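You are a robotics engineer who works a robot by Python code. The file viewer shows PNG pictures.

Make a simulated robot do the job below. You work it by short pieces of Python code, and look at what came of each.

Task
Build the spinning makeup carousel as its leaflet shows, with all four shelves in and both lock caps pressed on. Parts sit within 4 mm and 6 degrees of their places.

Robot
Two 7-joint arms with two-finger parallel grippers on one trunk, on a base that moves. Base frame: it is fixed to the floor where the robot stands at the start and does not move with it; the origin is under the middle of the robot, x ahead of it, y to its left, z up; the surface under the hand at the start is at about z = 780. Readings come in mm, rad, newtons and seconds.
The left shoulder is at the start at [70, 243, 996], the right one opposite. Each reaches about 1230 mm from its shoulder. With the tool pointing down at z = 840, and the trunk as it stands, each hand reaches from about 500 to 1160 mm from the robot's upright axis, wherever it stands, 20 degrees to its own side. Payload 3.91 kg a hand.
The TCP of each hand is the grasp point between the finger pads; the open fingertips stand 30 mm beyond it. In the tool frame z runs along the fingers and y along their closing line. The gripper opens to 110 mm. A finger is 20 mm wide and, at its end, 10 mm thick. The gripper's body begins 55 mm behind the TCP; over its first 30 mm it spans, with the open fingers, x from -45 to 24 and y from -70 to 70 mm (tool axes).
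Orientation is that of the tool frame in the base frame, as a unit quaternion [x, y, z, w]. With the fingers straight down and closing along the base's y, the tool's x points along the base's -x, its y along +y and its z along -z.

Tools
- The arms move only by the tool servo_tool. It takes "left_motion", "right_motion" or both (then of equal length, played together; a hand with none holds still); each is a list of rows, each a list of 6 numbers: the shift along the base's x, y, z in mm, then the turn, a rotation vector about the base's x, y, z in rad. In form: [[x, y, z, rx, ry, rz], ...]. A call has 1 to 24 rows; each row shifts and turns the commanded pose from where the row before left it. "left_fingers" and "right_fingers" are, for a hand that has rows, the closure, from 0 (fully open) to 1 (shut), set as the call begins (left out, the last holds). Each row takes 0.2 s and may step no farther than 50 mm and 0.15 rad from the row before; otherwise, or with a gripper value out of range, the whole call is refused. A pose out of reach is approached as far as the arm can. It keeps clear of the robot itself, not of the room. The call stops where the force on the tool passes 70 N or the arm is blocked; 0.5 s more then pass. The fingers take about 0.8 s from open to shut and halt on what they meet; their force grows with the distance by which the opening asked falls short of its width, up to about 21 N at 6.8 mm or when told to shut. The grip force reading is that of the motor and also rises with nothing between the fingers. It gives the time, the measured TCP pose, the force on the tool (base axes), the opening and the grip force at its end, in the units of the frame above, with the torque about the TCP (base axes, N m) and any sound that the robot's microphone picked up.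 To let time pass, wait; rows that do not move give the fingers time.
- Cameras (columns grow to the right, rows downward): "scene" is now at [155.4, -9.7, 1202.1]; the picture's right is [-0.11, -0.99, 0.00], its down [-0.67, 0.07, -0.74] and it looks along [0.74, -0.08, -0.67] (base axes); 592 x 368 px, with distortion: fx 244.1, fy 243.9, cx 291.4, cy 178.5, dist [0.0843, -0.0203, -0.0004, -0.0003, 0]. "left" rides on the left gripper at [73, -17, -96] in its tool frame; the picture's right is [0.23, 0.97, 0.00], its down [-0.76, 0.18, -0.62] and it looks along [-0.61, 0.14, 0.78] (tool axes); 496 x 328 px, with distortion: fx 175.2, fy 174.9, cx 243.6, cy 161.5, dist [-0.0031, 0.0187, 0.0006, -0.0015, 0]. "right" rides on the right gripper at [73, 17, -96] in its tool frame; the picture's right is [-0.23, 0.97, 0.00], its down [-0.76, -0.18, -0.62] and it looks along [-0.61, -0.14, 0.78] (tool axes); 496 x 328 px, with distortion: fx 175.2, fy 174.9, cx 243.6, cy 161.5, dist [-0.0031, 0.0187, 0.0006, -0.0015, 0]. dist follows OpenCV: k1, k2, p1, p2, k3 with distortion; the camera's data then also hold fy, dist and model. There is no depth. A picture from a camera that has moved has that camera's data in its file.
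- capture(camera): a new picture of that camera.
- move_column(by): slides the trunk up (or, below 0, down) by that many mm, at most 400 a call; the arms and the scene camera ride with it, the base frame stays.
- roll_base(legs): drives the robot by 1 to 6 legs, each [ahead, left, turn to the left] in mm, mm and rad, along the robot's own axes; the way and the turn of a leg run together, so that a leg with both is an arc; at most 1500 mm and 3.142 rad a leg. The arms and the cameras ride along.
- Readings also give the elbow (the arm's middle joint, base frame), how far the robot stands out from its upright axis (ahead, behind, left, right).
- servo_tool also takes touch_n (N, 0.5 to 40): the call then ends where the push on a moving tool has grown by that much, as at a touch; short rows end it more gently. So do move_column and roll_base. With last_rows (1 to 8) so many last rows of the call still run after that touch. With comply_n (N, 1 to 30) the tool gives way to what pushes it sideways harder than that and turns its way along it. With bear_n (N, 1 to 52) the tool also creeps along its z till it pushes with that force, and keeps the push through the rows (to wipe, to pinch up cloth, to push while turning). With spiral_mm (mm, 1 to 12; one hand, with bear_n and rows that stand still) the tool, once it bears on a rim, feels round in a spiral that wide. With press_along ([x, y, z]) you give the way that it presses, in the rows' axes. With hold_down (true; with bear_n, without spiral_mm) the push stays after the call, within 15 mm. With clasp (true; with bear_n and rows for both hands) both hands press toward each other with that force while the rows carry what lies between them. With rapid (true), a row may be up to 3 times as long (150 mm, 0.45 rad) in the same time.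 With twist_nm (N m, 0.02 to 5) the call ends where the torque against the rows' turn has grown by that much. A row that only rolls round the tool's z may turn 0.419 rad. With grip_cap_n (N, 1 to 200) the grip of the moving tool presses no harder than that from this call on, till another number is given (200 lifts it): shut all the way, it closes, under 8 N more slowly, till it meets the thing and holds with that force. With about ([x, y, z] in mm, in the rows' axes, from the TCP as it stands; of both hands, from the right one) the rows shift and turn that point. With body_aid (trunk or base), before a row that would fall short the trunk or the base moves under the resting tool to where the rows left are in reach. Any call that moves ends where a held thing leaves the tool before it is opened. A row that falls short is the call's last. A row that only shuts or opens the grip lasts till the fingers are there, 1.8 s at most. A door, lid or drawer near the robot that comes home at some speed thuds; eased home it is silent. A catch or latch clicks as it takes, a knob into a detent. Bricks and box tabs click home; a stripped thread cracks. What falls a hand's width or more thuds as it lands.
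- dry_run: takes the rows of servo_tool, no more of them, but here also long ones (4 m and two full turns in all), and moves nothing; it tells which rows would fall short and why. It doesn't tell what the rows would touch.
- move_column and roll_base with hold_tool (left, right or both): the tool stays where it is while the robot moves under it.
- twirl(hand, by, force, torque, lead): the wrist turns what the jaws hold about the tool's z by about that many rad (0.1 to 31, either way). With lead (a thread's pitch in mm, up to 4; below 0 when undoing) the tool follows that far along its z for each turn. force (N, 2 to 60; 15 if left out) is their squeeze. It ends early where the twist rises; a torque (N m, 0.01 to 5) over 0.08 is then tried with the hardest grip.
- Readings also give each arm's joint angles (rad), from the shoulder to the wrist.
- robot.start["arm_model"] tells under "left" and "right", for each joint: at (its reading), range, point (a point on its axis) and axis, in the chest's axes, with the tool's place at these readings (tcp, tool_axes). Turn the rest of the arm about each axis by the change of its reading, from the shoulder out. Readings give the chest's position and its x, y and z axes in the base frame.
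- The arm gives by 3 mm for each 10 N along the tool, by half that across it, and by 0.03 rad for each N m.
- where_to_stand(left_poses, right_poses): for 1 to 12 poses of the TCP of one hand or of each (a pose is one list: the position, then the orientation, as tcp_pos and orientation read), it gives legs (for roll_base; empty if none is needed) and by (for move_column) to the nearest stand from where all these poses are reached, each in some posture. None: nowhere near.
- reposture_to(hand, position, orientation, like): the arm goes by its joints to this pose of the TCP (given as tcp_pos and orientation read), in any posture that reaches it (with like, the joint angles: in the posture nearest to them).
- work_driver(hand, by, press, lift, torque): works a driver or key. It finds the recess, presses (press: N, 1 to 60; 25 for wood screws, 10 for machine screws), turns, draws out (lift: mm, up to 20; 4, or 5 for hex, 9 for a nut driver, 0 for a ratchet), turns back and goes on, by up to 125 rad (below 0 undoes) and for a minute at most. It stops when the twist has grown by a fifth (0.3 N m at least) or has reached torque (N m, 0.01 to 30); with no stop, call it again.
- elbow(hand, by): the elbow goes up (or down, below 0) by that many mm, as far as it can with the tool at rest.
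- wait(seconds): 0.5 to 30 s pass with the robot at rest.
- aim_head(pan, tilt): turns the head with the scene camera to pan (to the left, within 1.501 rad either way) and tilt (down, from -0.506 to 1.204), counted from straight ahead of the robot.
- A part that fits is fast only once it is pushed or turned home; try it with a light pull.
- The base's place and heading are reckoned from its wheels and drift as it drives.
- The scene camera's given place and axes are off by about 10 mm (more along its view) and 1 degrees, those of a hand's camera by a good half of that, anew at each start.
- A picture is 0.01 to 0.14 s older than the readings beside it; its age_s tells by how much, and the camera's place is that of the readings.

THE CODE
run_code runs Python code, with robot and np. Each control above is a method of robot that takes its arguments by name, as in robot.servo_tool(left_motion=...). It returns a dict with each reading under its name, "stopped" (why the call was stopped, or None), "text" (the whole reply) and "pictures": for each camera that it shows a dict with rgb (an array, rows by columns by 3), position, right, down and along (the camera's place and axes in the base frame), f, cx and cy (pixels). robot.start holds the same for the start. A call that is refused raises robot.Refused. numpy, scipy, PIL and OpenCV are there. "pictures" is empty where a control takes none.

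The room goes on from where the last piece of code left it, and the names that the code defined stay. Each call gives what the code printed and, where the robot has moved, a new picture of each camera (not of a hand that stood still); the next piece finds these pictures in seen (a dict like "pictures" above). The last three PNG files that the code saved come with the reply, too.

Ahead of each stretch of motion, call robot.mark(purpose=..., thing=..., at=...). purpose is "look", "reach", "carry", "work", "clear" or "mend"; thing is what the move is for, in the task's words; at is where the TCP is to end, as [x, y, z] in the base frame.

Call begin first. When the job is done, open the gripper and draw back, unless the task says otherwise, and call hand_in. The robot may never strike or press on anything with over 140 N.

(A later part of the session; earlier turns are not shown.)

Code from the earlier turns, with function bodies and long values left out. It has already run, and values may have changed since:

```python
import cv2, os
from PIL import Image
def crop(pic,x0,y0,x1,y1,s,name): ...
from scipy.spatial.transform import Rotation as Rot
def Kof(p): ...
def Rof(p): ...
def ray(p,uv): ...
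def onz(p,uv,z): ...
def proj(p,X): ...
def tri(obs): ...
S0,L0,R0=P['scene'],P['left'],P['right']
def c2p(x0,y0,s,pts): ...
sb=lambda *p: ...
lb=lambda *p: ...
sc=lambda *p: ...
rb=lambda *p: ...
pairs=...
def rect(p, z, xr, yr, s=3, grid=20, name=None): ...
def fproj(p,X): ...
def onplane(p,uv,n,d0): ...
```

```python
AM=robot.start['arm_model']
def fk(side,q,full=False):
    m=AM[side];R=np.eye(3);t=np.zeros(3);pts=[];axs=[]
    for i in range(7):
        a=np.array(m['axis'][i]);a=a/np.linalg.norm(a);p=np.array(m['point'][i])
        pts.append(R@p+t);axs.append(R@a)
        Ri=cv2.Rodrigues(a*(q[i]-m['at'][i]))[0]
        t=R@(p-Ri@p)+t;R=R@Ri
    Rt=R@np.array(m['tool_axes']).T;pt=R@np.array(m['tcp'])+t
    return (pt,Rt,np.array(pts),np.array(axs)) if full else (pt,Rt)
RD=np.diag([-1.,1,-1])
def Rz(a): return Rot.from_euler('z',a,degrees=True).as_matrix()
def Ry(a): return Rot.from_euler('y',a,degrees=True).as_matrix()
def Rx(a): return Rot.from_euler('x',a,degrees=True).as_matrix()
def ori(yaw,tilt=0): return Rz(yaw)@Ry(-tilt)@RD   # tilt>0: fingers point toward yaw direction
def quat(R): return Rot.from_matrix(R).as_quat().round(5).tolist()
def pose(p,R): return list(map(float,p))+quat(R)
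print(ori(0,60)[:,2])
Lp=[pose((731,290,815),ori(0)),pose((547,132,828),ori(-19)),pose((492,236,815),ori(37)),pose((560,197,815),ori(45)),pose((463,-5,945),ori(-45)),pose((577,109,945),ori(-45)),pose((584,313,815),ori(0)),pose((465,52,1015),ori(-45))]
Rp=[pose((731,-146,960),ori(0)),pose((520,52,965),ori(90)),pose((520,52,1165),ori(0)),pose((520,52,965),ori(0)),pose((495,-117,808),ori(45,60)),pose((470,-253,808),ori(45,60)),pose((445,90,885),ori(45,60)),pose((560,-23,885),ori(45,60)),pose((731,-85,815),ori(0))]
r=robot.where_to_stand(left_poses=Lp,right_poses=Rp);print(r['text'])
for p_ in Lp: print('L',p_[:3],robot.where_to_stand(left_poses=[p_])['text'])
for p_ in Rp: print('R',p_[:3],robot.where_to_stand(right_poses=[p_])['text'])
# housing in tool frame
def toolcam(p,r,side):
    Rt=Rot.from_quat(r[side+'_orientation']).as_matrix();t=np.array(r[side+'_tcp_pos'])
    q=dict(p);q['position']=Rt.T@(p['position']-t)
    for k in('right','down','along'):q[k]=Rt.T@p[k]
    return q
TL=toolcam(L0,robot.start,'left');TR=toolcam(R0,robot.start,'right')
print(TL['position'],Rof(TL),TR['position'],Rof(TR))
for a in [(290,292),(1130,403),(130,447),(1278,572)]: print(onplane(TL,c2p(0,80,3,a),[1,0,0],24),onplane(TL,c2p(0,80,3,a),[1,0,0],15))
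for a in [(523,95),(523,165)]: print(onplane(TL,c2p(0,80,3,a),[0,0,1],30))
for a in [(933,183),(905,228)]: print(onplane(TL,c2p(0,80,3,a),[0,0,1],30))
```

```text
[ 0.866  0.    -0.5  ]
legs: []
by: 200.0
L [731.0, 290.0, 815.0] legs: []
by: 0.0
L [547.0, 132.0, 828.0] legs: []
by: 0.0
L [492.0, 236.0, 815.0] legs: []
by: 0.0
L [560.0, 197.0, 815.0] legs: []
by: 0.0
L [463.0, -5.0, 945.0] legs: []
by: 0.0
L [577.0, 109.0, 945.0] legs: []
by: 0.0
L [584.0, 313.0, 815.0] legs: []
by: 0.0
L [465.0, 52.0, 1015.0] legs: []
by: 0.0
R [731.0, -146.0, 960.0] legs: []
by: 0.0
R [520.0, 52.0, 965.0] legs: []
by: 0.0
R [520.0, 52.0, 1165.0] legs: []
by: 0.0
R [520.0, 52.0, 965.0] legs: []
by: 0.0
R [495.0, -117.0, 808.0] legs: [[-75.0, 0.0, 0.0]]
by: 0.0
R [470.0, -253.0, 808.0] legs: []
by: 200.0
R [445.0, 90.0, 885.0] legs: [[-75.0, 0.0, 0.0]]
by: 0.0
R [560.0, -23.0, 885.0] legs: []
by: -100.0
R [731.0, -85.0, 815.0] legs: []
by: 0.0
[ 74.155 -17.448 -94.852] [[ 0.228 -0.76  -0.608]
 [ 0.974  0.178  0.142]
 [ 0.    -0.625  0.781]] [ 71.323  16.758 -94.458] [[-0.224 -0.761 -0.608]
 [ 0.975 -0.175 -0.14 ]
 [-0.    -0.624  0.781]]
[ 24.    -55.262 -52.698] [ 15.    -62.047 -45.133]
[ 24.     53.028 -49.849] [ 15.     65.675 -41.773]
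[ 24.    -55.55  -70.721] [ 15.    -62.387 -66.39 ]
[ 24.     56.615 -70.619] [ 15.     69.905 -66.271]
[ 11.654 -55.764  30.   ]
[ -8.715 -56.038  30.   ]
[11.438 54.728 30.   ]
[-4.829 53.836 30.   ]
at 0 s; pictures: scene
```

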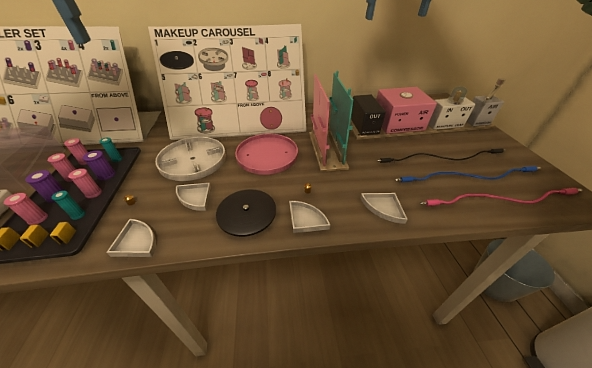

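```python
def ik(side,p,R,q0,chest=np.array([8.1,0.3,994.9]),iters=60,cen=0.05):
    rg=np.array(AM[side]['range']);q=np.array(q0,float);mid=rg.mean(1);hw=(rg[:,1]-rg[:,0])/2
    pc=np.array(p)-chest-[12,0,-5]
    for it in range(iters):
        pt,Rt,pts,axs=fk(side,q,True)
        e=np.r_[(pc-pt)/300,cv2.Rodrigues(R@Rt.T)[0].ravel()]
        J=np.r_[np.cross(axs,pt-pts).T/300,axs.T]
        Ji=J.T@np.linalg.inv(J@J.T+1e-3*np.eye(6))
        u=(q-mid)/hw; g=-u**7/hw
        dq=Ji@e+(np.eye(7)-Ji@J)@g*(cen*10 if it<iters-8 else 0)
        dq*=min(1,0.3/max(abs(dq).max(),1e-9)); q=np.clip(q+dq,rg[:,0],rg[:,1])
    pt,Rt,pts,axs=fk(side,q,True)
    err=np.linalg.norm(pc-pt)+300*np.linalg.norm(cv2.Rodrigues(R@Rt.T)[0])
    return q,err,np.minimum(q-rg[:,0],rg[:,1]-q).min(),pts[3]+chest
for dx,dz in [(0,150),(-150,0),(-150,120),(-230,100)]:
    print('---',dx,dz)
    ch=np.array([8.1+dx,0.3,994.9+dz])
    for side,ps in(('left',Lp),('right',Rp)):
        q=AM[side]['at']
        for p_ in ps:
            q,err,mg,el=ik(side,p_[:3],Rot.from_quat(p_[3:]).as_matrix(),q,ch)
            print(side[0],p_[:3],q.round(2),round(err,1),round(mg,2),el.round())
```

```text
--- 0 150
l [731.0, 290.0, 815.0] [ 1.41  0.97 -1.64  1.9   1.42 -1.42  0.95] 0.0 0.59 [ 401.  668. 1093.]
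l [547.0, 132.0, 828.0] [ 1.47  0.84 -1.75  2.3   1.35 -1.43  1.15] 0.0 0.21 [ 456.  620. 1102.]
l [492.0, 236.0, 815.0] [ 1.34  1.11 -1.68  2.43  1.27 -1.45  1.99] 0.0 0.08 [ 336.  710. 1082.]
l [560.0, 197.0, 815.0] [ 1.38  0.97 -1.68  2.29  1.32 -1.44  2.12] 0.0 0.23 [ 398.  669. 1083.]
l [463.0, -5.0, 945.0] [ 1.76  0.51 -1.77  2.38  1.61 -1.38  1.06] 0.0 0.13 [ 550.  477. 1233.]
l [577.0, 109.0, 945.0] [ 1.74  0.78 -1.78  2.26  1.61 -1.43  0.68] 0.0 0.26 [ 475.  596. 1210.]
l [584.0, 313.0, 815.0] [ 1.4   1.18 -1.69  2.23  1.36 -1.4   1.08] 0.0 0.28 [ 307.  728. 1103.]
l [465.0, 52.0, 1015.0] [ 1.88  0.66 -1.73  2.43  1.77 -1.41  0.95] 0.0 0.08 [ 498.  545. 1282.]
r [731.0, -146.0, 960.0] [ 1.73  0.75 -1.76  1.92 -1.48  1.46 -1.99] 0.0 0.55 [ 485. -585. 1208.]
r [520.0, 52.0, 965.0] [ 1.73  0.44 -1.7   2.22 -1.48  1.43 -2.95] 0.0 0.05 [ 567. -441. 1226.]
r [520.0, 52.0, 1165.0] [ 2.14  0.45 -1.69  2.13 -1.06  1.42 -1.53] 0.0 0.38 [ 494. -445. 1415.]
r [520.0, 52.0, 965.0] [ 1.83  0.43 -1.8   2.22 -1.44  1.33 -1.39] 0.0 0.29 [ 561. -433. 1273.]
r [495.0, -117.0, 808.0] [ 0.14  0.98 -0.74  2.51 -2.79  0.82 -2.63] 26.1 0.0 [ 146. -676.  830.]
r [470.0, -253.0, 808.0] [-0.42  1.3  -0.21  2.51 -2.63  0.44 -2.67] 22.1 0.0 [  42. -762.  993.]
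r [445.0, 90.0, 885.0] [ 0.98  0.55 -1.57  2.51 -2.86  1.37 -1.98] 106.4 0.0 [ 472. -492.  883.]
r [560.0, -23.0, 885.0] [ 0.72  0.82 -1.12  2.48 -2.76  1.03 -2.38] 0.0 0.03 [ 342. -617.  864.]
r [731.0, -85.0, 815.0] [ 1.45  0.64 -1.69  1.86 -1.71  1.42 -1.91] 0.0 0.59 [ 521. -537. 1092.]
--- -150 0
l [731.0, 290.0, 815.0] [ 1.68  0.78 -1.73  1.53  1.66 -1.5   0.74] 0.0 0.5 [ 326.  598. 1041.]
l [547.0, 132.0, 828.0] [ 1.77  0.75 -1.77  2.    1.69 -1.46  0.89] 0.0 0.52 [ 331.  586. 1076.]
l [492.0, 236.0, 815.0] [ 1.76  0.99 -1.77  2.15  1.64 -1.48  1.79] 0.0 0.36 [ 242.  674. 1052.]
l [560.0, 197.0, 815.0] [ 1.75  0.86 -1.77  1.99  1.66 -1.47  1.9 ] 0.0 0.53 [ 296.  627. 1059.]
l [463.0, -5.0, 945.0] [ 1.97  0.53 -1.73  2.05  1.91 -1.46  0.68] 0.0 0.46 [ 365.  486. 1184.]
l [577.0, 109.0, 945.0] [ 1.96  0.67 -1.79  1.88  1.87 -1.51  0.37] 0.0 0.5 [ 333.  552. 1160.]
l [584.0, 313.0, 815.0] [ 1.74  1.01 -1.77  1.92  1.64 -1.49  0.9 ] 0.0 0.51 [ 234.  681. 1046.]
l [465.0, 52.0, 1015.0] [ 2.09  0.64 -1.74  2.05  2.01 -1.52  0.58] 0.0 0.47 [ 318.  534. 1220.]
r [731.0, -146.0, 960.0] [ 1.92  0.57 -1.81  1.47 -1.27  1.55 -2.28] 0.0 0.45 [ 368. -503. 1152.]
r [520.0, 52.0, 965.0] [ 1.63  0.41 -1.33  1.87 -1.43  1.81 -3.  ] 69.3 0.0 [ 427. -427. 1039.]
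r [520.0, 52.0, 1165.0] [ 2.27  0.38 -1.77  1.67 -0.91  1.59 -1.91] 0.0 0.42 [ 315. -409. 1327.]
r [520.0, 52.0, 965.0] [ 2.02  0.42 -1.79  1.87 -1.18  1.43 -1.76] 0.0 0.57 [ 379. -429. 1215.]
r [495.0, -117.0, 808.0] [ 1.28  1.08 -1.47  2.38 -2.48  0.71 -2.3 ] 0.0 0.13 [ 194. -703.  920.]
r [470.0, -253.0, 808.0] [ 1.42  1.4  -1.63  2.4  -2.2   0.45 -2.61] 0.0 0.12 [  47. -769.  975.]
r [445.0, 90.0, 885.0] [ 1.42  0.61 -1.46  2.39 -2.55  1.14 -1.98] 0.0 0.12 [ 381. -520.  936.]
r [560.0, -23.0, 885.0] [ 1.48  0.85 -1.51  2.24 -2.36  0.8  -2.24] 0.0 0.28 [ 304. -623.  968.]
r [731.0, -85.0, 815.0] [ 1.71  0.5  -1.77  1.49 -1.43  1.46 -2.18] 0.0 0.55 [ 406. -472. 1062.]
--- -150 120
l [731.0, 290.0, 815.0] [ 1.48  0.78 -1.65  1.51  1.52 -1.43  0.74] 0.0 0.58 [ 329.  596. 1081.]
l [547.0, 132.0, 828.0] [ 1.54  0.75 -1.73  1.98  1.49 -1.42  0.91] 0.0 0.53 [ 339.  586. 1103.]
l [492.0, 236.0, 815.0] [ 1.49  0.98 -1.71  2.13  1.43 -1.43  1.8 ] 0.0 0.39 [ 248.  673. 1087.]
l [560.0, 197.0, 815.0] [ 1.5   0.85 -1.71  1.97  1.47 -1.42  1.91] 0.0 0.55 [ 302.  626. 1089.]
l [463.0, -5.0, 945.0] [ 1.78  0.53 -1.76  2.09  1.7  -1.41  0.74] 0.0 0.42 [ 393.  487. 1214.]
l [577.0, 109.0, 945.0] [ 1.76  0.69 -1.77  1.92  1.69 -1.45  0.42] 0.0 0.56 [ 352.  559. 1197.]
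l [584.0, 313.0, 815.0] [ 1.51  1.   -1.71  1.9   1.48 -1.41  0.91] 0.0 0.6 [ 240.  679. 1094.]
l [465.0, 52.0, 1015.0] [ 1.9   0.65 -1.75  2.12  1.81 -1.45  0.65] 0.0 0.39 [ 349.  539. 1260.]
r [731.0, -146.0, 960.0] [ 1.74  0.59 -1.77  1.52 -1.42  1.48 -2.24] 0.0 0.52 [ 382. -514. 1192.]
r [520.0, 52.0, 965.0] [ 1.62  0.44 -1.55  1.92 -1.51  1.6  -3.  ] 71.0 0.0 [ 423. -441. 1145.]
r [520.0, 52.0, 1165.0] [ 2.12  0.41 -1.77  1.81 -1.07  1.5  -1.81] 0.0 0.51 [ 357. -425. 1379.]
r [520.0, 52.0, 965.0] [ 1.84  0.42 -1.8   1.92 -1.37  1.38 -1.7 ] 0.0 0.6 [ 410. -431. 1247.]
r [495.0, -117.0, 808.0] [ 0.8   1.02 -1.19  2.3  -2.63  0.68 -2.45] 0.0 0.21 [ 153. -686.  910.]
r [470.0, -253.0, 808.0] [ 0.85  1.33 -1.3   2.31 -2.48  0.38 -2.56] 0.0 0.2 [  48. -760. 1019.]
r [445.0, 90.0, 885.0] [ 1.01  0.59 -1.34  2.35 -2.78  1.13 -2.19] 0.0 0.08 [ 323. -515.  878.]
r [560.0, -23.0, 885.0] [ 1.12  0.82 -1.35  2.2  -2.55  0.8  -2.34] 0.0 0.31 [ 278. -615.  954.]
r [731.0, -85.0, 815.0] [ 1.52  0.5  -1.71  1.47 -1.59  1.41 -2.17] 0.0 0.6 [ 410. -470. 1092.]
--- -230 100
l [731.0, 290.0, 815.0] [ 1.51  0.65 -1.65  1.26  1.57 -1.45  0.61] 0.0 0.56 [ 290.  542. 1069.]
l [547.0, 132.0, 828.0] [ 1.58  0.69 -1.73  1.79  1.55 -1.42  0.78] 0.0 0.58 [ 281.  557. 1098.]
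l [492.0, 236.0, 815.0] [ 1.54  0.91 -1.72  1.95  1.5  -1.43  1.69] 0.0 0.56 [ 202.  645. 1085.]
l [560.0, 197.0, 815.0] [ 1.55  0.77 -1.72  1.77  1.53 -1.42  1.79] 0.0 0.59 [ 252.  594. 1086.]
l [463.0, -5.0, 945.0] [ 1.79  0.51 -1.76  1.91  1.74 -1.43  0.59] 0.0 0.57 [ 318.  474. 1202.]
l [577.0, 109.0, 945.0] [ 1.77  0.62 -1.78  1.71  1.73 -1.47  0.28] 0.0 0.54 [ 292.  526. 1186.]
l [584.0, 313.0, 815.0] [ 1.55  0.9  -1.72  1.7   1.54 -1.42  0.81] 0.0 0.59 [ 204.  643. 1087.]
l [465.0, 52.0, 1015.0] [ 1.91  0.6  -1.77  1.93  1.84 -1.48  0.5 ] 0.0 0.53 [ 280.  520. 1247.]
r [731.0, -146.0, 960.0] [ 1.74  0.48 -1.76  1.25 -1.39  1.52 -2.39] 0.0 0.49 [ 329. -460. 1175.]
r [520.0, 52.0, 965.0] [ 1.61  0.4  -1.51  1.73 -1.52  1.65 -3.  ] 116.1 0.0 [ 350. -421. 1121.]
r [520.0, 52.0, 1165.0] [ 2.11  0.36 -1.8   1.6  -1.06  1.54 -1.96] 0.0 0.47 [ 287. -397. 1359.]
r [520.0, 52.0, 965.0] [ 1.84  0.39 -1.8   1.73 -1.33  1.41 -1.85] 0.0 0.59 [ 336. -413. 1230.]
r [495.0, -117.0, 808.0] [ 1.09  0.99 -1.42  2.15 -2.53  0.58 -2.42] 0.0 0.33 [ 134. -674.  952.]
r [470.0, -253.0, 808.0] [ 1.33  1.25 -1.71  2.17 -2.36  0.32 -2.55] 0.0 0.34 [  38. -744. 1043.]
r [445.0, 90.0, 885.0] [ 1.18  0.61 -1.4   2.21 -2.66  0.99 -2.18] 0.0 0.2 [ 272. -522.  927.]
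r [560.0, -23.0, 885.0] [ 1.34  0.79 -1.52  2.03 -2.44  0.66 -2.33] 0.0 0.42 [ 237. -600. 1007.]
r [731.0, -85.0, 815.0] [ 1.55  0.4  -1.73  1.21 -1.52  1.42 -2.33] 0.0 0.59 [ 352. -417. 1085.]
at 0 s; pictures: none, as the robot has not moved
```

```python
V={}
def snap(cam,name=None,n=4):
    ims=[]
    for i in range(n):
        r=robot.capture(camera=cam);p=r['pictures'][cam];ims.append(p['rgb'].astype(np.float32))
    q=dict(p);q['rgb']=np.clip(np.mean(ims,0)+0.5,0,255).astype(np.uint8);q['cam']=cam
    q['rd']={k:v for k,v in r.items() if k not in('pictures','text')}
    q['sd']=float(np.std(ims,0).mean())
    if name: V[name]=q
    return q
for c,n in(('scene','S0'),('left','L0'),('right','R0')):
    q=snap(c,n);print(q['sd'],q['position'],q['rd'].keys())
robot.mark(purpose='reach',thing='stand from which both hands reach the carousel base',at=[401,293,1135])
r=robot.roll_base(legs=[[-170,0,0]]);print(r['text'])
robot.mark(purpose='look',thing='carousel parts',at=[401,293,1135])
r=robot.aim_head(pan=0.05,tilt=0.45);print(r['text'])
last=r
for c,n in(('scene','S1'),('left','L1'),('right','R1')): snap(c,n)
```

```text
0.6077468395233154 [ 155.4   -9.7 1202.1] dict_keys(['stopped', 'taken'])
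3.639885425567627 [ 497.5  275.6 1230.2] dict_keys(['stopped', 'taken'])
2.306159734725952 [ 720.6 -293.6 1208.6] dict_keys(['stopped', 'taken'])
t: 1.6
left_tcp_pos: [405.3, 295.1, 1130.9]
left_orientation: [-0.004, 1.0, 0.0, -0.004]
left_force: [-0.7, 0.7, 0.6]
left_moment: [-0.01, -0.01, 0.01]
left_gripper_width: 110.1
left_grip_force: 0.1
left_joint angles: [1.874, 1.031, -1.218, 2.068, 2.033, -2.011, 1.171]
left_elbow: [186.1, 690.0, 1099.4]
right_tcp_pos: [631.8, -306.0, 1109.7]
right_orientation: [-0.004, 1.0, -0.001, -0.004]
right_force: [0.6, 0.8, -1.1]
right_moment: [0.02, -0.01, 0.02]
right_gripper_width: 109.9
right_grip_force: 0.1
right_joint angles: [1.78, 0.822, -1.272, 1.588, -1.41, 2.012, -2.32]
right_elbow: [289.9, -612.1, 1087.6]
trunk travel left (down, up): [-441.0, 499.0]
robot x, y, heading: [-170.5, -3.0, 0.006]
stands out: [865.0, 270.0, 780.0, 708.0]
chest position: [-156.6, -0.3, 994.6]
chest axes: [[0.9999, 0.0068, -0.0107], [-0.0068, 1.0, -0.0004], [0.0107, 0.0004, 0.9999]]
head pan, tilt: [-0.106, 0.726]
t: 2.7
left_tcp_pos: [403.5, 295.8, 1133.1]
left_orientation: [-0.003, 1.0, 0.0, 0.0]
left_force: [0.0, 0.2, 0.2]
left_moment: [-0.01, -0.04, 0.03]
left_gripper_width: 110.1
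left_grip_force: 0.1
left_joint angles: [1.876, 1.033, -1.216, 2.072, 2.035, -2.011, 1.173]
left_elbow: [187.9, 693.3, 1101.4]
right_tcp_pos: [629.0, -306.5, 1111.2]
right_orientation: [-0.003, 1.0, 0.0, -0.001]
right_force: [0.0, -0.3, -0.2]
right_moment: [0.01, -0.01, 0.0]
right_gripper_width: 109.9
right_grip_force: 0.0
right_joint angles: [1.78, 0.826, -1.272, 1.593, -1.41, 2.012, -2.316]
right_elbow: [286.5, -613.1, 1091.3]
trunk travel left (down, up): [-441.0, 499.0]
robot x, y, heading: [-170.0, -3.0, 0.006]
stands out: [860.0, 270.0, 780.0, 709.0]
chest position: [-157.7, 0.2, 996.0]
chest axes: [[0.9999, 0.0068, -0.009], [-0.0068, 1.0, -0.0003], [0.009, 0.0004, 1.0]]
head pan, tilt: [0.049, 0.452]
at 3 s; pictures: scene, right, left
```

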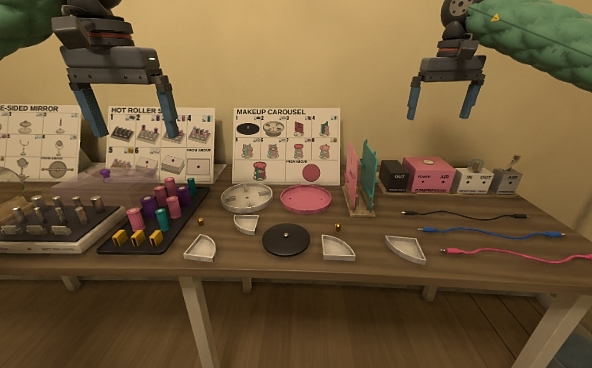

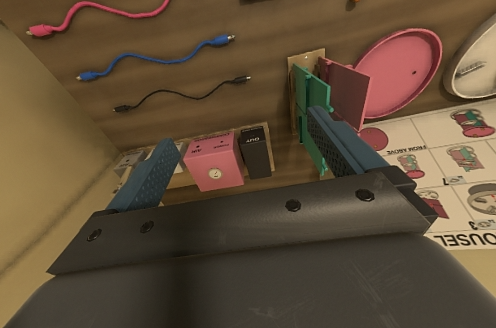

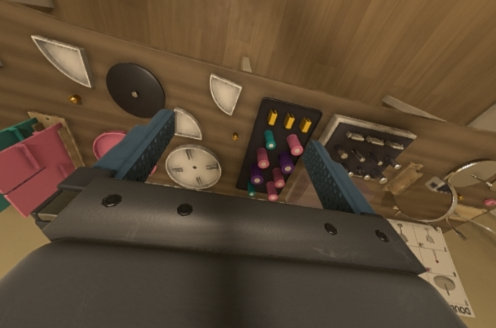

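```python
for n in('S0','L0','R0'): V[n]['rd']=robot.start
for n in('S1','L1','R1'): V[n]['rd']=last
S1=V['S1']
crop(S1,30,0,200,145,7,'a.png');crop(S1,395,0,510,130,8,'b.png')
for n,s in(('L1','left'),('R1','right')):
    t=toolcam(V[n],last,s);print(t['position'],Rot.from_matrix(Rof(t)).as_rotvec(),V[n]['position'])
print(Rot.from_matrix(Rof(TL)).as_rotvec(),Rot.from_matrix(Rof(TR)).as_rotvec())
print(last['pictures'].keys(), [ (k,v['position']) for k,v in seen.items()])
print(robot.capture(camera='left')['text'])
crop(V['S0'],145,15,315,145,7,'c.png')
```

```text
[ 74.198 -16.055 -95.6  ] [-0.565 -0.448  1.288] [ 329.4  279.3 1228.7]
[ 71.393  16.628 -95.757] [-0.478 -0.603  1.722] [ 557.7 -290.3 1207.1]
[-0.569 -0.451  1.286] [-0.48  -0.603  1.72 ]
dict_keys([]) [('scene', array([  -0.5,    6.3, 1229.5])), ('right', array([ 557.7, -290.3, 1207.1])), ('left', array([ 329.4,  279.3, 1228.7]))]
taken
at 3 s; pictures: a.png, b.png, c.png
```

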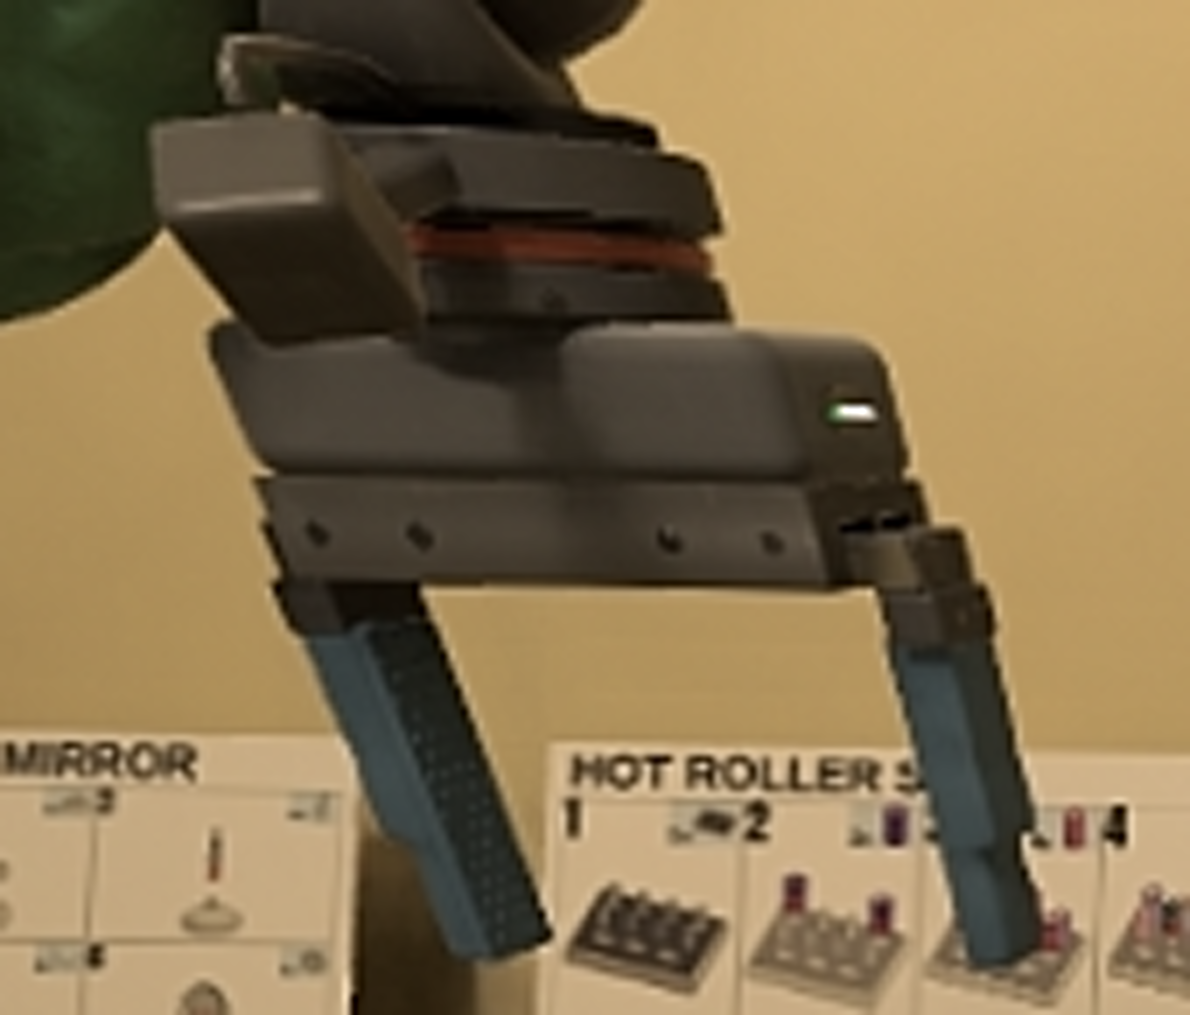

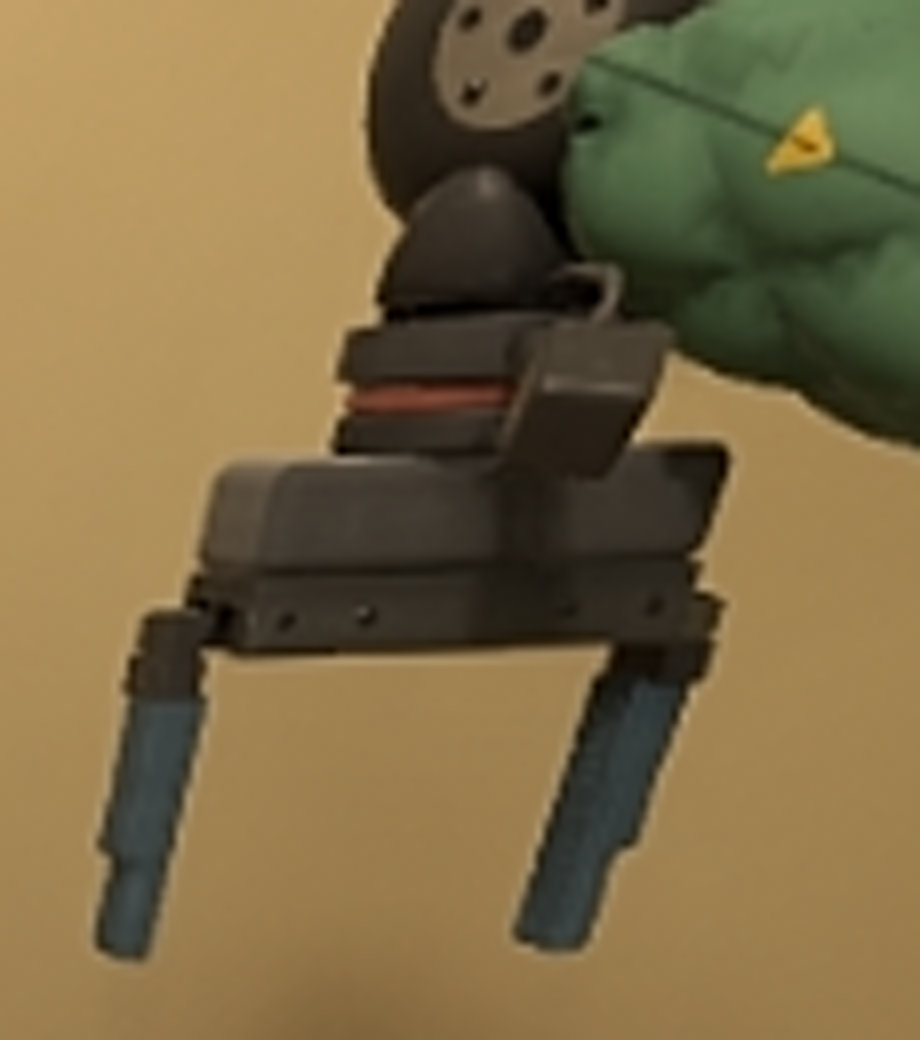

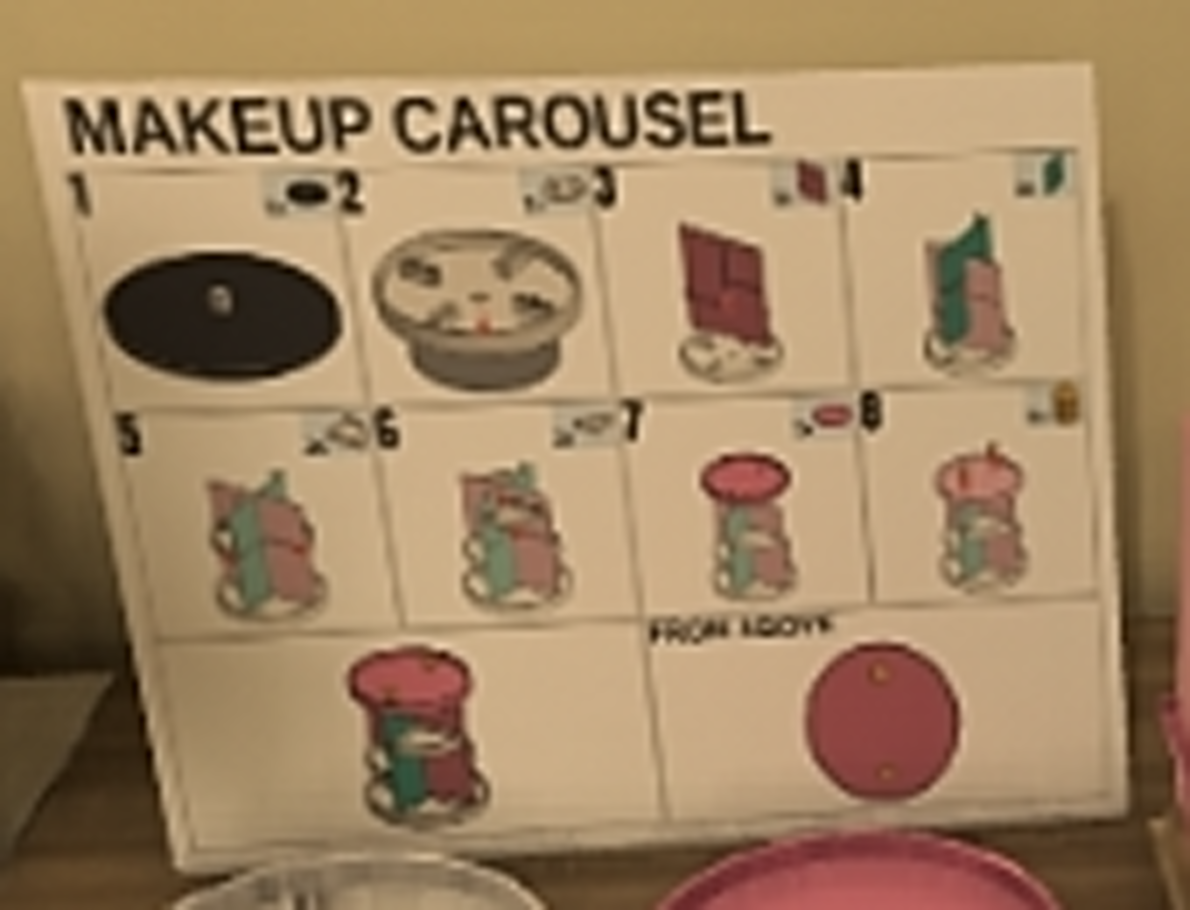

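```python
crop(V['L1'],0,20,280,220,5,'a.png');crop(V['R1'],266,0,496,180,6,'b.png');crop(V['S1'],175,130,435,275,6,'c.png')
```

```text
at 3 s; pictures: a.png, b.png, c.png
```

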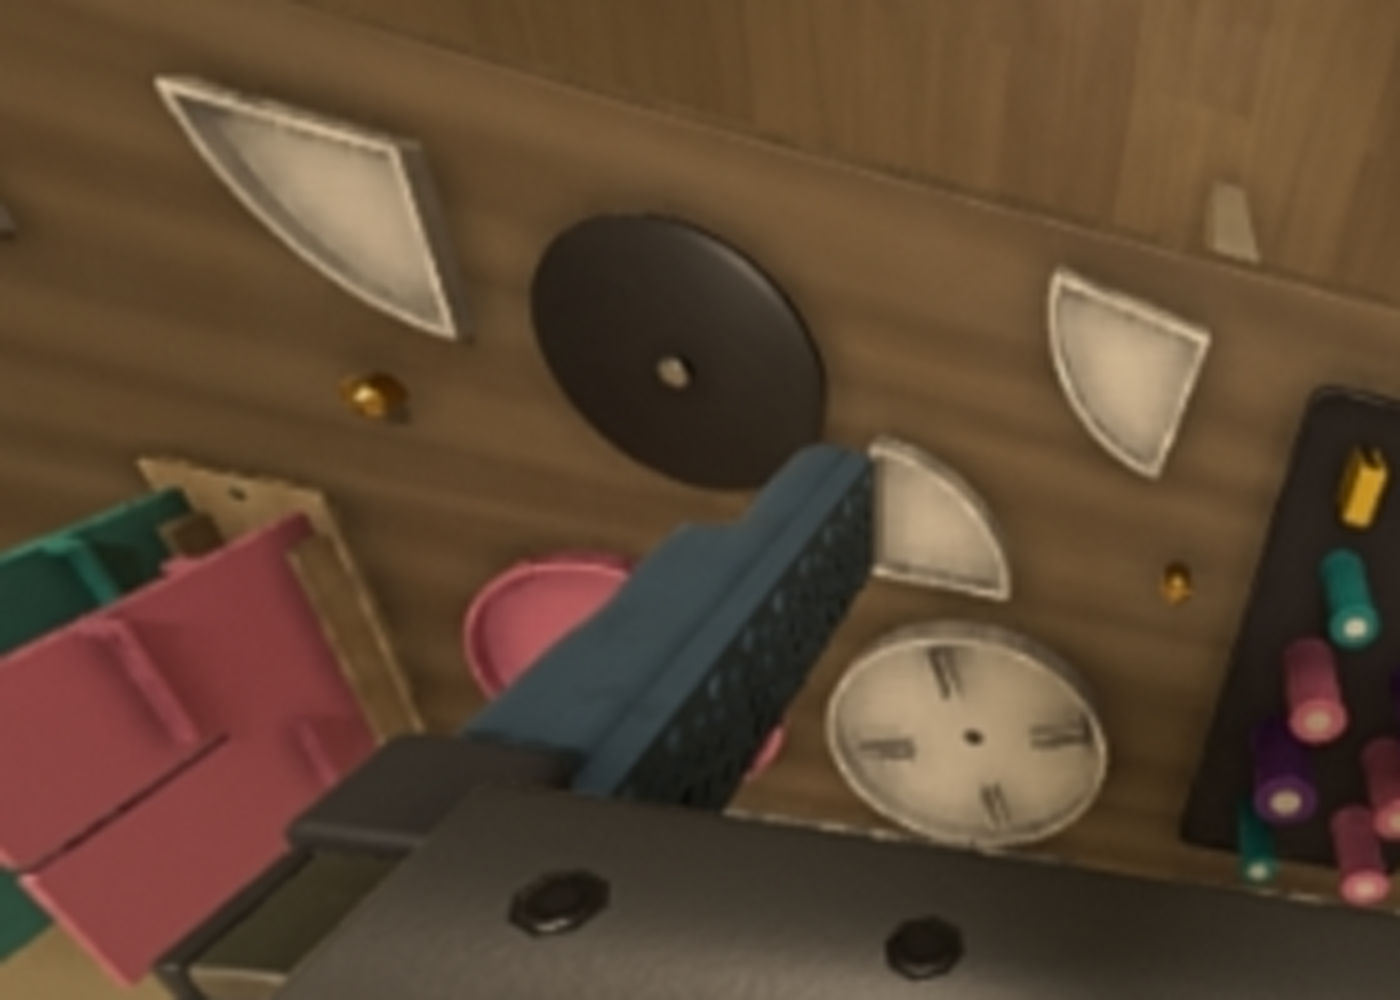

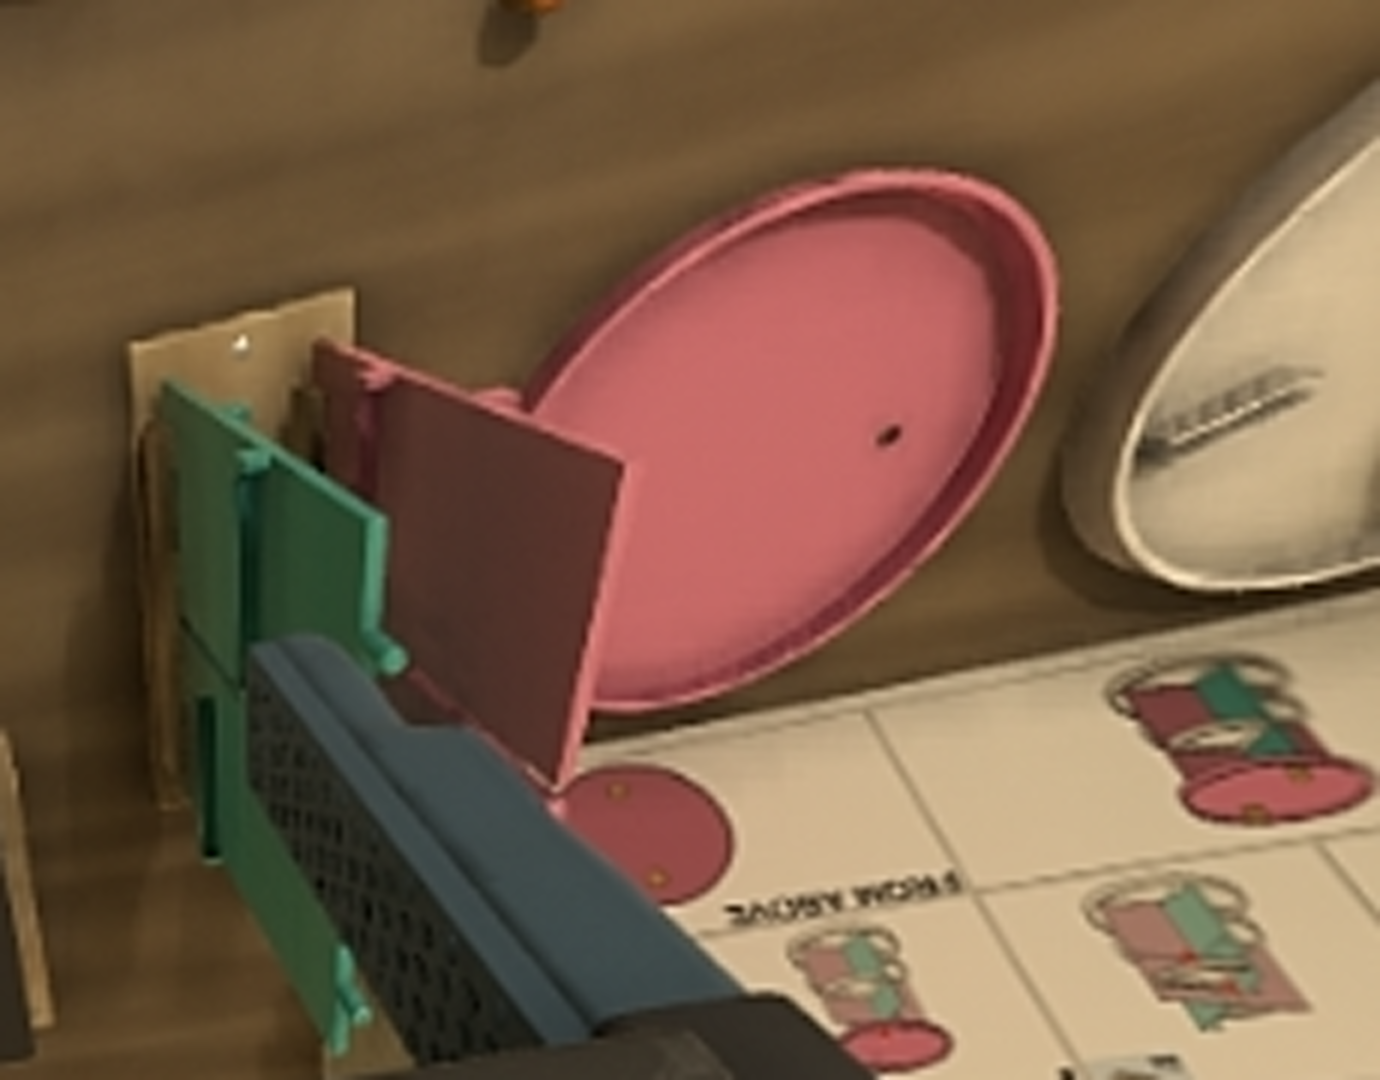

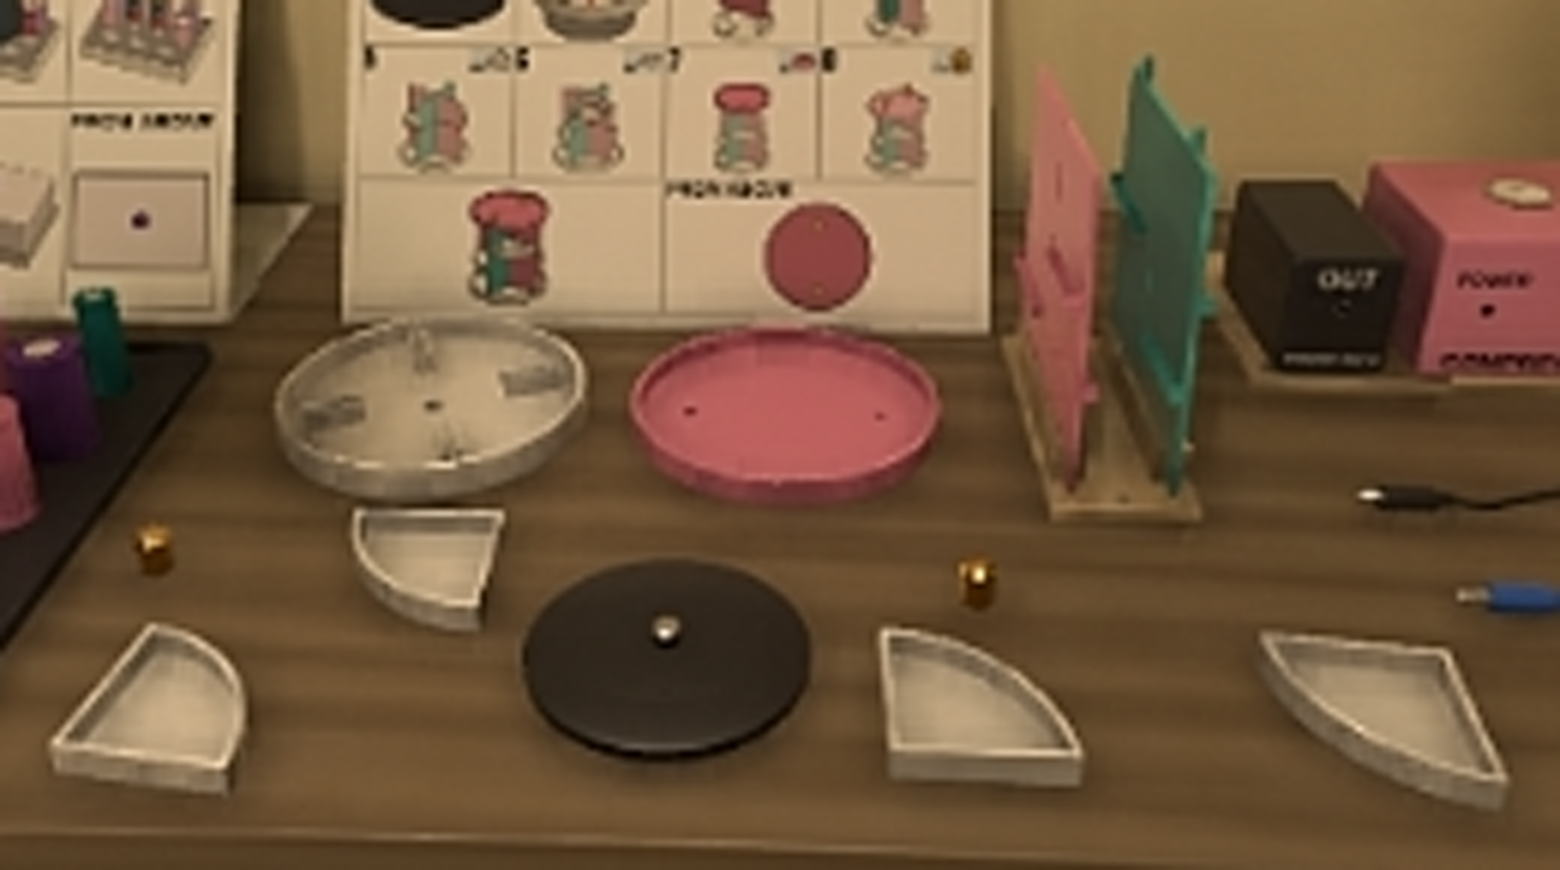

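```python
from scipy.spatial.transform import Slerp
def cur(side,r=None):
    r=r or last
    return np.array(r[side+'_tcp_pos'],float),Rot.from_quat(r[side+'_orientation']).as_matrix()
def yt(R):
    e=Rot.from_matrix(R@RD.T).as_euler('ZYX',degrees=True);return np.array([e[0],-e[1],e[2]]).round(2)
def densify(p0,R0,wps,blend=25):
    Ps=[np.array(p0,float)]+[np.array(w[0],float) for w in wps];Rs=[R0]
    for w in wps: Rs.append(Rs[-1] if w[1] is None else w[1])
    s=[0]
    for i in range(1,len(Ps)):
        s.append(s[-1]+max(np.linalg.norm(Ps[i]-Ps[i-1]),Rot.from_matrix(Rs[i]@Rs[i-1].T).magnitude()*333,1e-3))
    return np.array(s),np.array(Ps),Slerp(s,Rot.from_matrix(np.array(Rs)))
def mkrows(p0,R0,wps,step=35,n=None,ease=True):
    s,Ps,sl=densify(p0,R0,wps)
    if n is None: n=int(min(24,max(1,np.ceil(s[-1]/step)+(2 if ease and s[-1]>step else 0))))
    w=np.ones(n)
    if ease and n>=4: w[0]=0.4;w[1]=0.8;w[-1]=0.25;w[-2]=0.65
    u=np.r_[0,np.cumsum(w)]/w.sum()*s[-1];u[-1]=s[-1]
    pp=np.c_[[np.interp(u,s,Ps[:,k]) for k in range(3)]].T;rr=sl(u)
    return [list(map(float,np.r_[pp[i+1]-pp[i],(rr[i+1]*rr[i].inv()).as_rotvec()])) for i in range(n)]
LOG=[]
def show(r,sides):
    for s in sides:
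        p,R=cur(s,r);print(s,p,yt(R),'F',r[s+'_force'],'M',r[s+'_moment'],'w',r[s+'_gripper_width'],'g',r[s+'_grip_force'])
    ex={k:v for k,v in r.items() if k not in robot.start}
    print('t',r['t'],'stopped:',r['stopped'],ex)
def clo(w): return float(np.clip(1-w/110,0,1))
def go(side,wps,w=None,step=35,n=None,ease=True,dry=False,quiet=False,**kw):
    global last
    rows=mkrows(*cur(side),wps,step,n,ease)
    a={side+'_motion':rows}
    if dry: print(robot.dry_run(**a)['text']);return
    if w is not None:a[side+'_fingers']=clo(w)
    last=robot.servo_tool(**a,**kw);LOG.append({k:v for k,v in last.items() if k!='pictures'})
    if not quiet: show(last,[side])
    return last
def rel(side,d,rv=(0,0,0),n=1,w=None,still=0,quiet=False,**kw):
    global last
    rows=[list(map(float,np.r_[d,rv]/n))]*n+[[0.]*6]*still
    a={side+'_motion':rows}
    if w is not None:a[side+'_fingers']=clo(w)
    last=robot.servo_tool(**a,**kw);LOG.append({k:v for k,v in last.items() if k!='pictures'})
    if not quiet: show(last,[side])
    return last
_snap=snap
def snap(cam,name=None,n=4):
    q=_snap(cam,name,n if cam!='scene' else 2);q['rd']={k:v for k,v in last.items() if k!='pictures'};return q
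u=lambda a:np.array([np.cos(np.radians(a)),np.sin(np.radians(a)),0])
g=np.array([731,205,865.])+85*u(78)
go('left',[(g,ori(-12))],dry=True)
robot.mark(purpose='reach',thing='white bottom tray',at=[float(g[0]),float(g[1]),816])
go('left',[(g+[-40,0,70],ori(-12)),(g,None)],w=30)
print(last['text']);print(last['pictures'].keys())
snap('left','L2');snap('scene','S2')
t=toolcam(V['L2'],last,'left');print(t['position'],Rot.from_matrix(Rof(t)).as_rotvec())
crop(V['L2'],0,0,496,240,3,'a.png')
```

```text
every row is in reach
left [746.5 290.4 866.3] [-12.17  -0.     0.  ] F [0.0, -0.5, -0.3] M [-0.02, 0.02, 0.01] w 29.9 g 0.1
t 6.9 stopped: None {"left joints allow a turn about the tool's z of": [3.316, -2.443]}
t: 6.9
left_tcp_pos: [746.5, 290.4, 866.3]
left_orientation: [0.106, 0.994, 0.0, 0.0]
left_force: [0.0, -0.5, -0.3]
left_moment: [-0.02, 0.02, 0.01]
left_gripper_width: 29.9
left_grip_force: 0.1
left_joint angles: [1.679, 0.726, -1.609, 1.419, 1.639, -1.607, 0.475]
left_elbow: [324.5, 575.5, 1044.1]
right_tcp_pos: [627.7, -307.1, 1112.0]
right_orientation: [-0.003, 1.0, 0.001, -0.001]
right_force: [1.0, 0.8, 0.8]
right_moment: [0.01, -0.01, -0.01]
right_gripper_width: 109.9
right_grip_force: 0.1
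right_joint angles: [1.782, 0.827, -1.271, 1.599, -1.408, 2.012, -2.314]
right_elbow: [288.8, -615.8, 1089.8]
left joints allow a turn about the tool's z of: [3.316, -2.443]
trunk travel left (down, up): [-441.0, 499.0]
robot x, y, heading: [-170.0, -3.0, 0.006]
stands out: [972.0, 270.0, 659.0, 710.0]
chest position: [-157.5, -0.9, 996.6]
chest axes: [[0.9999, 0.0068, -0.0107], [-0.0068, 1.0, 0.0002], [0.0107, -0.0002, 0.9999]]
head pan, tilt: [0.049, 0.452]
dict_keys([])
[ 72.276 -18.252 -97.2  ] [-0.567 -0.451  1.284]
at 7 s; pictures: scene, left, a.png
```

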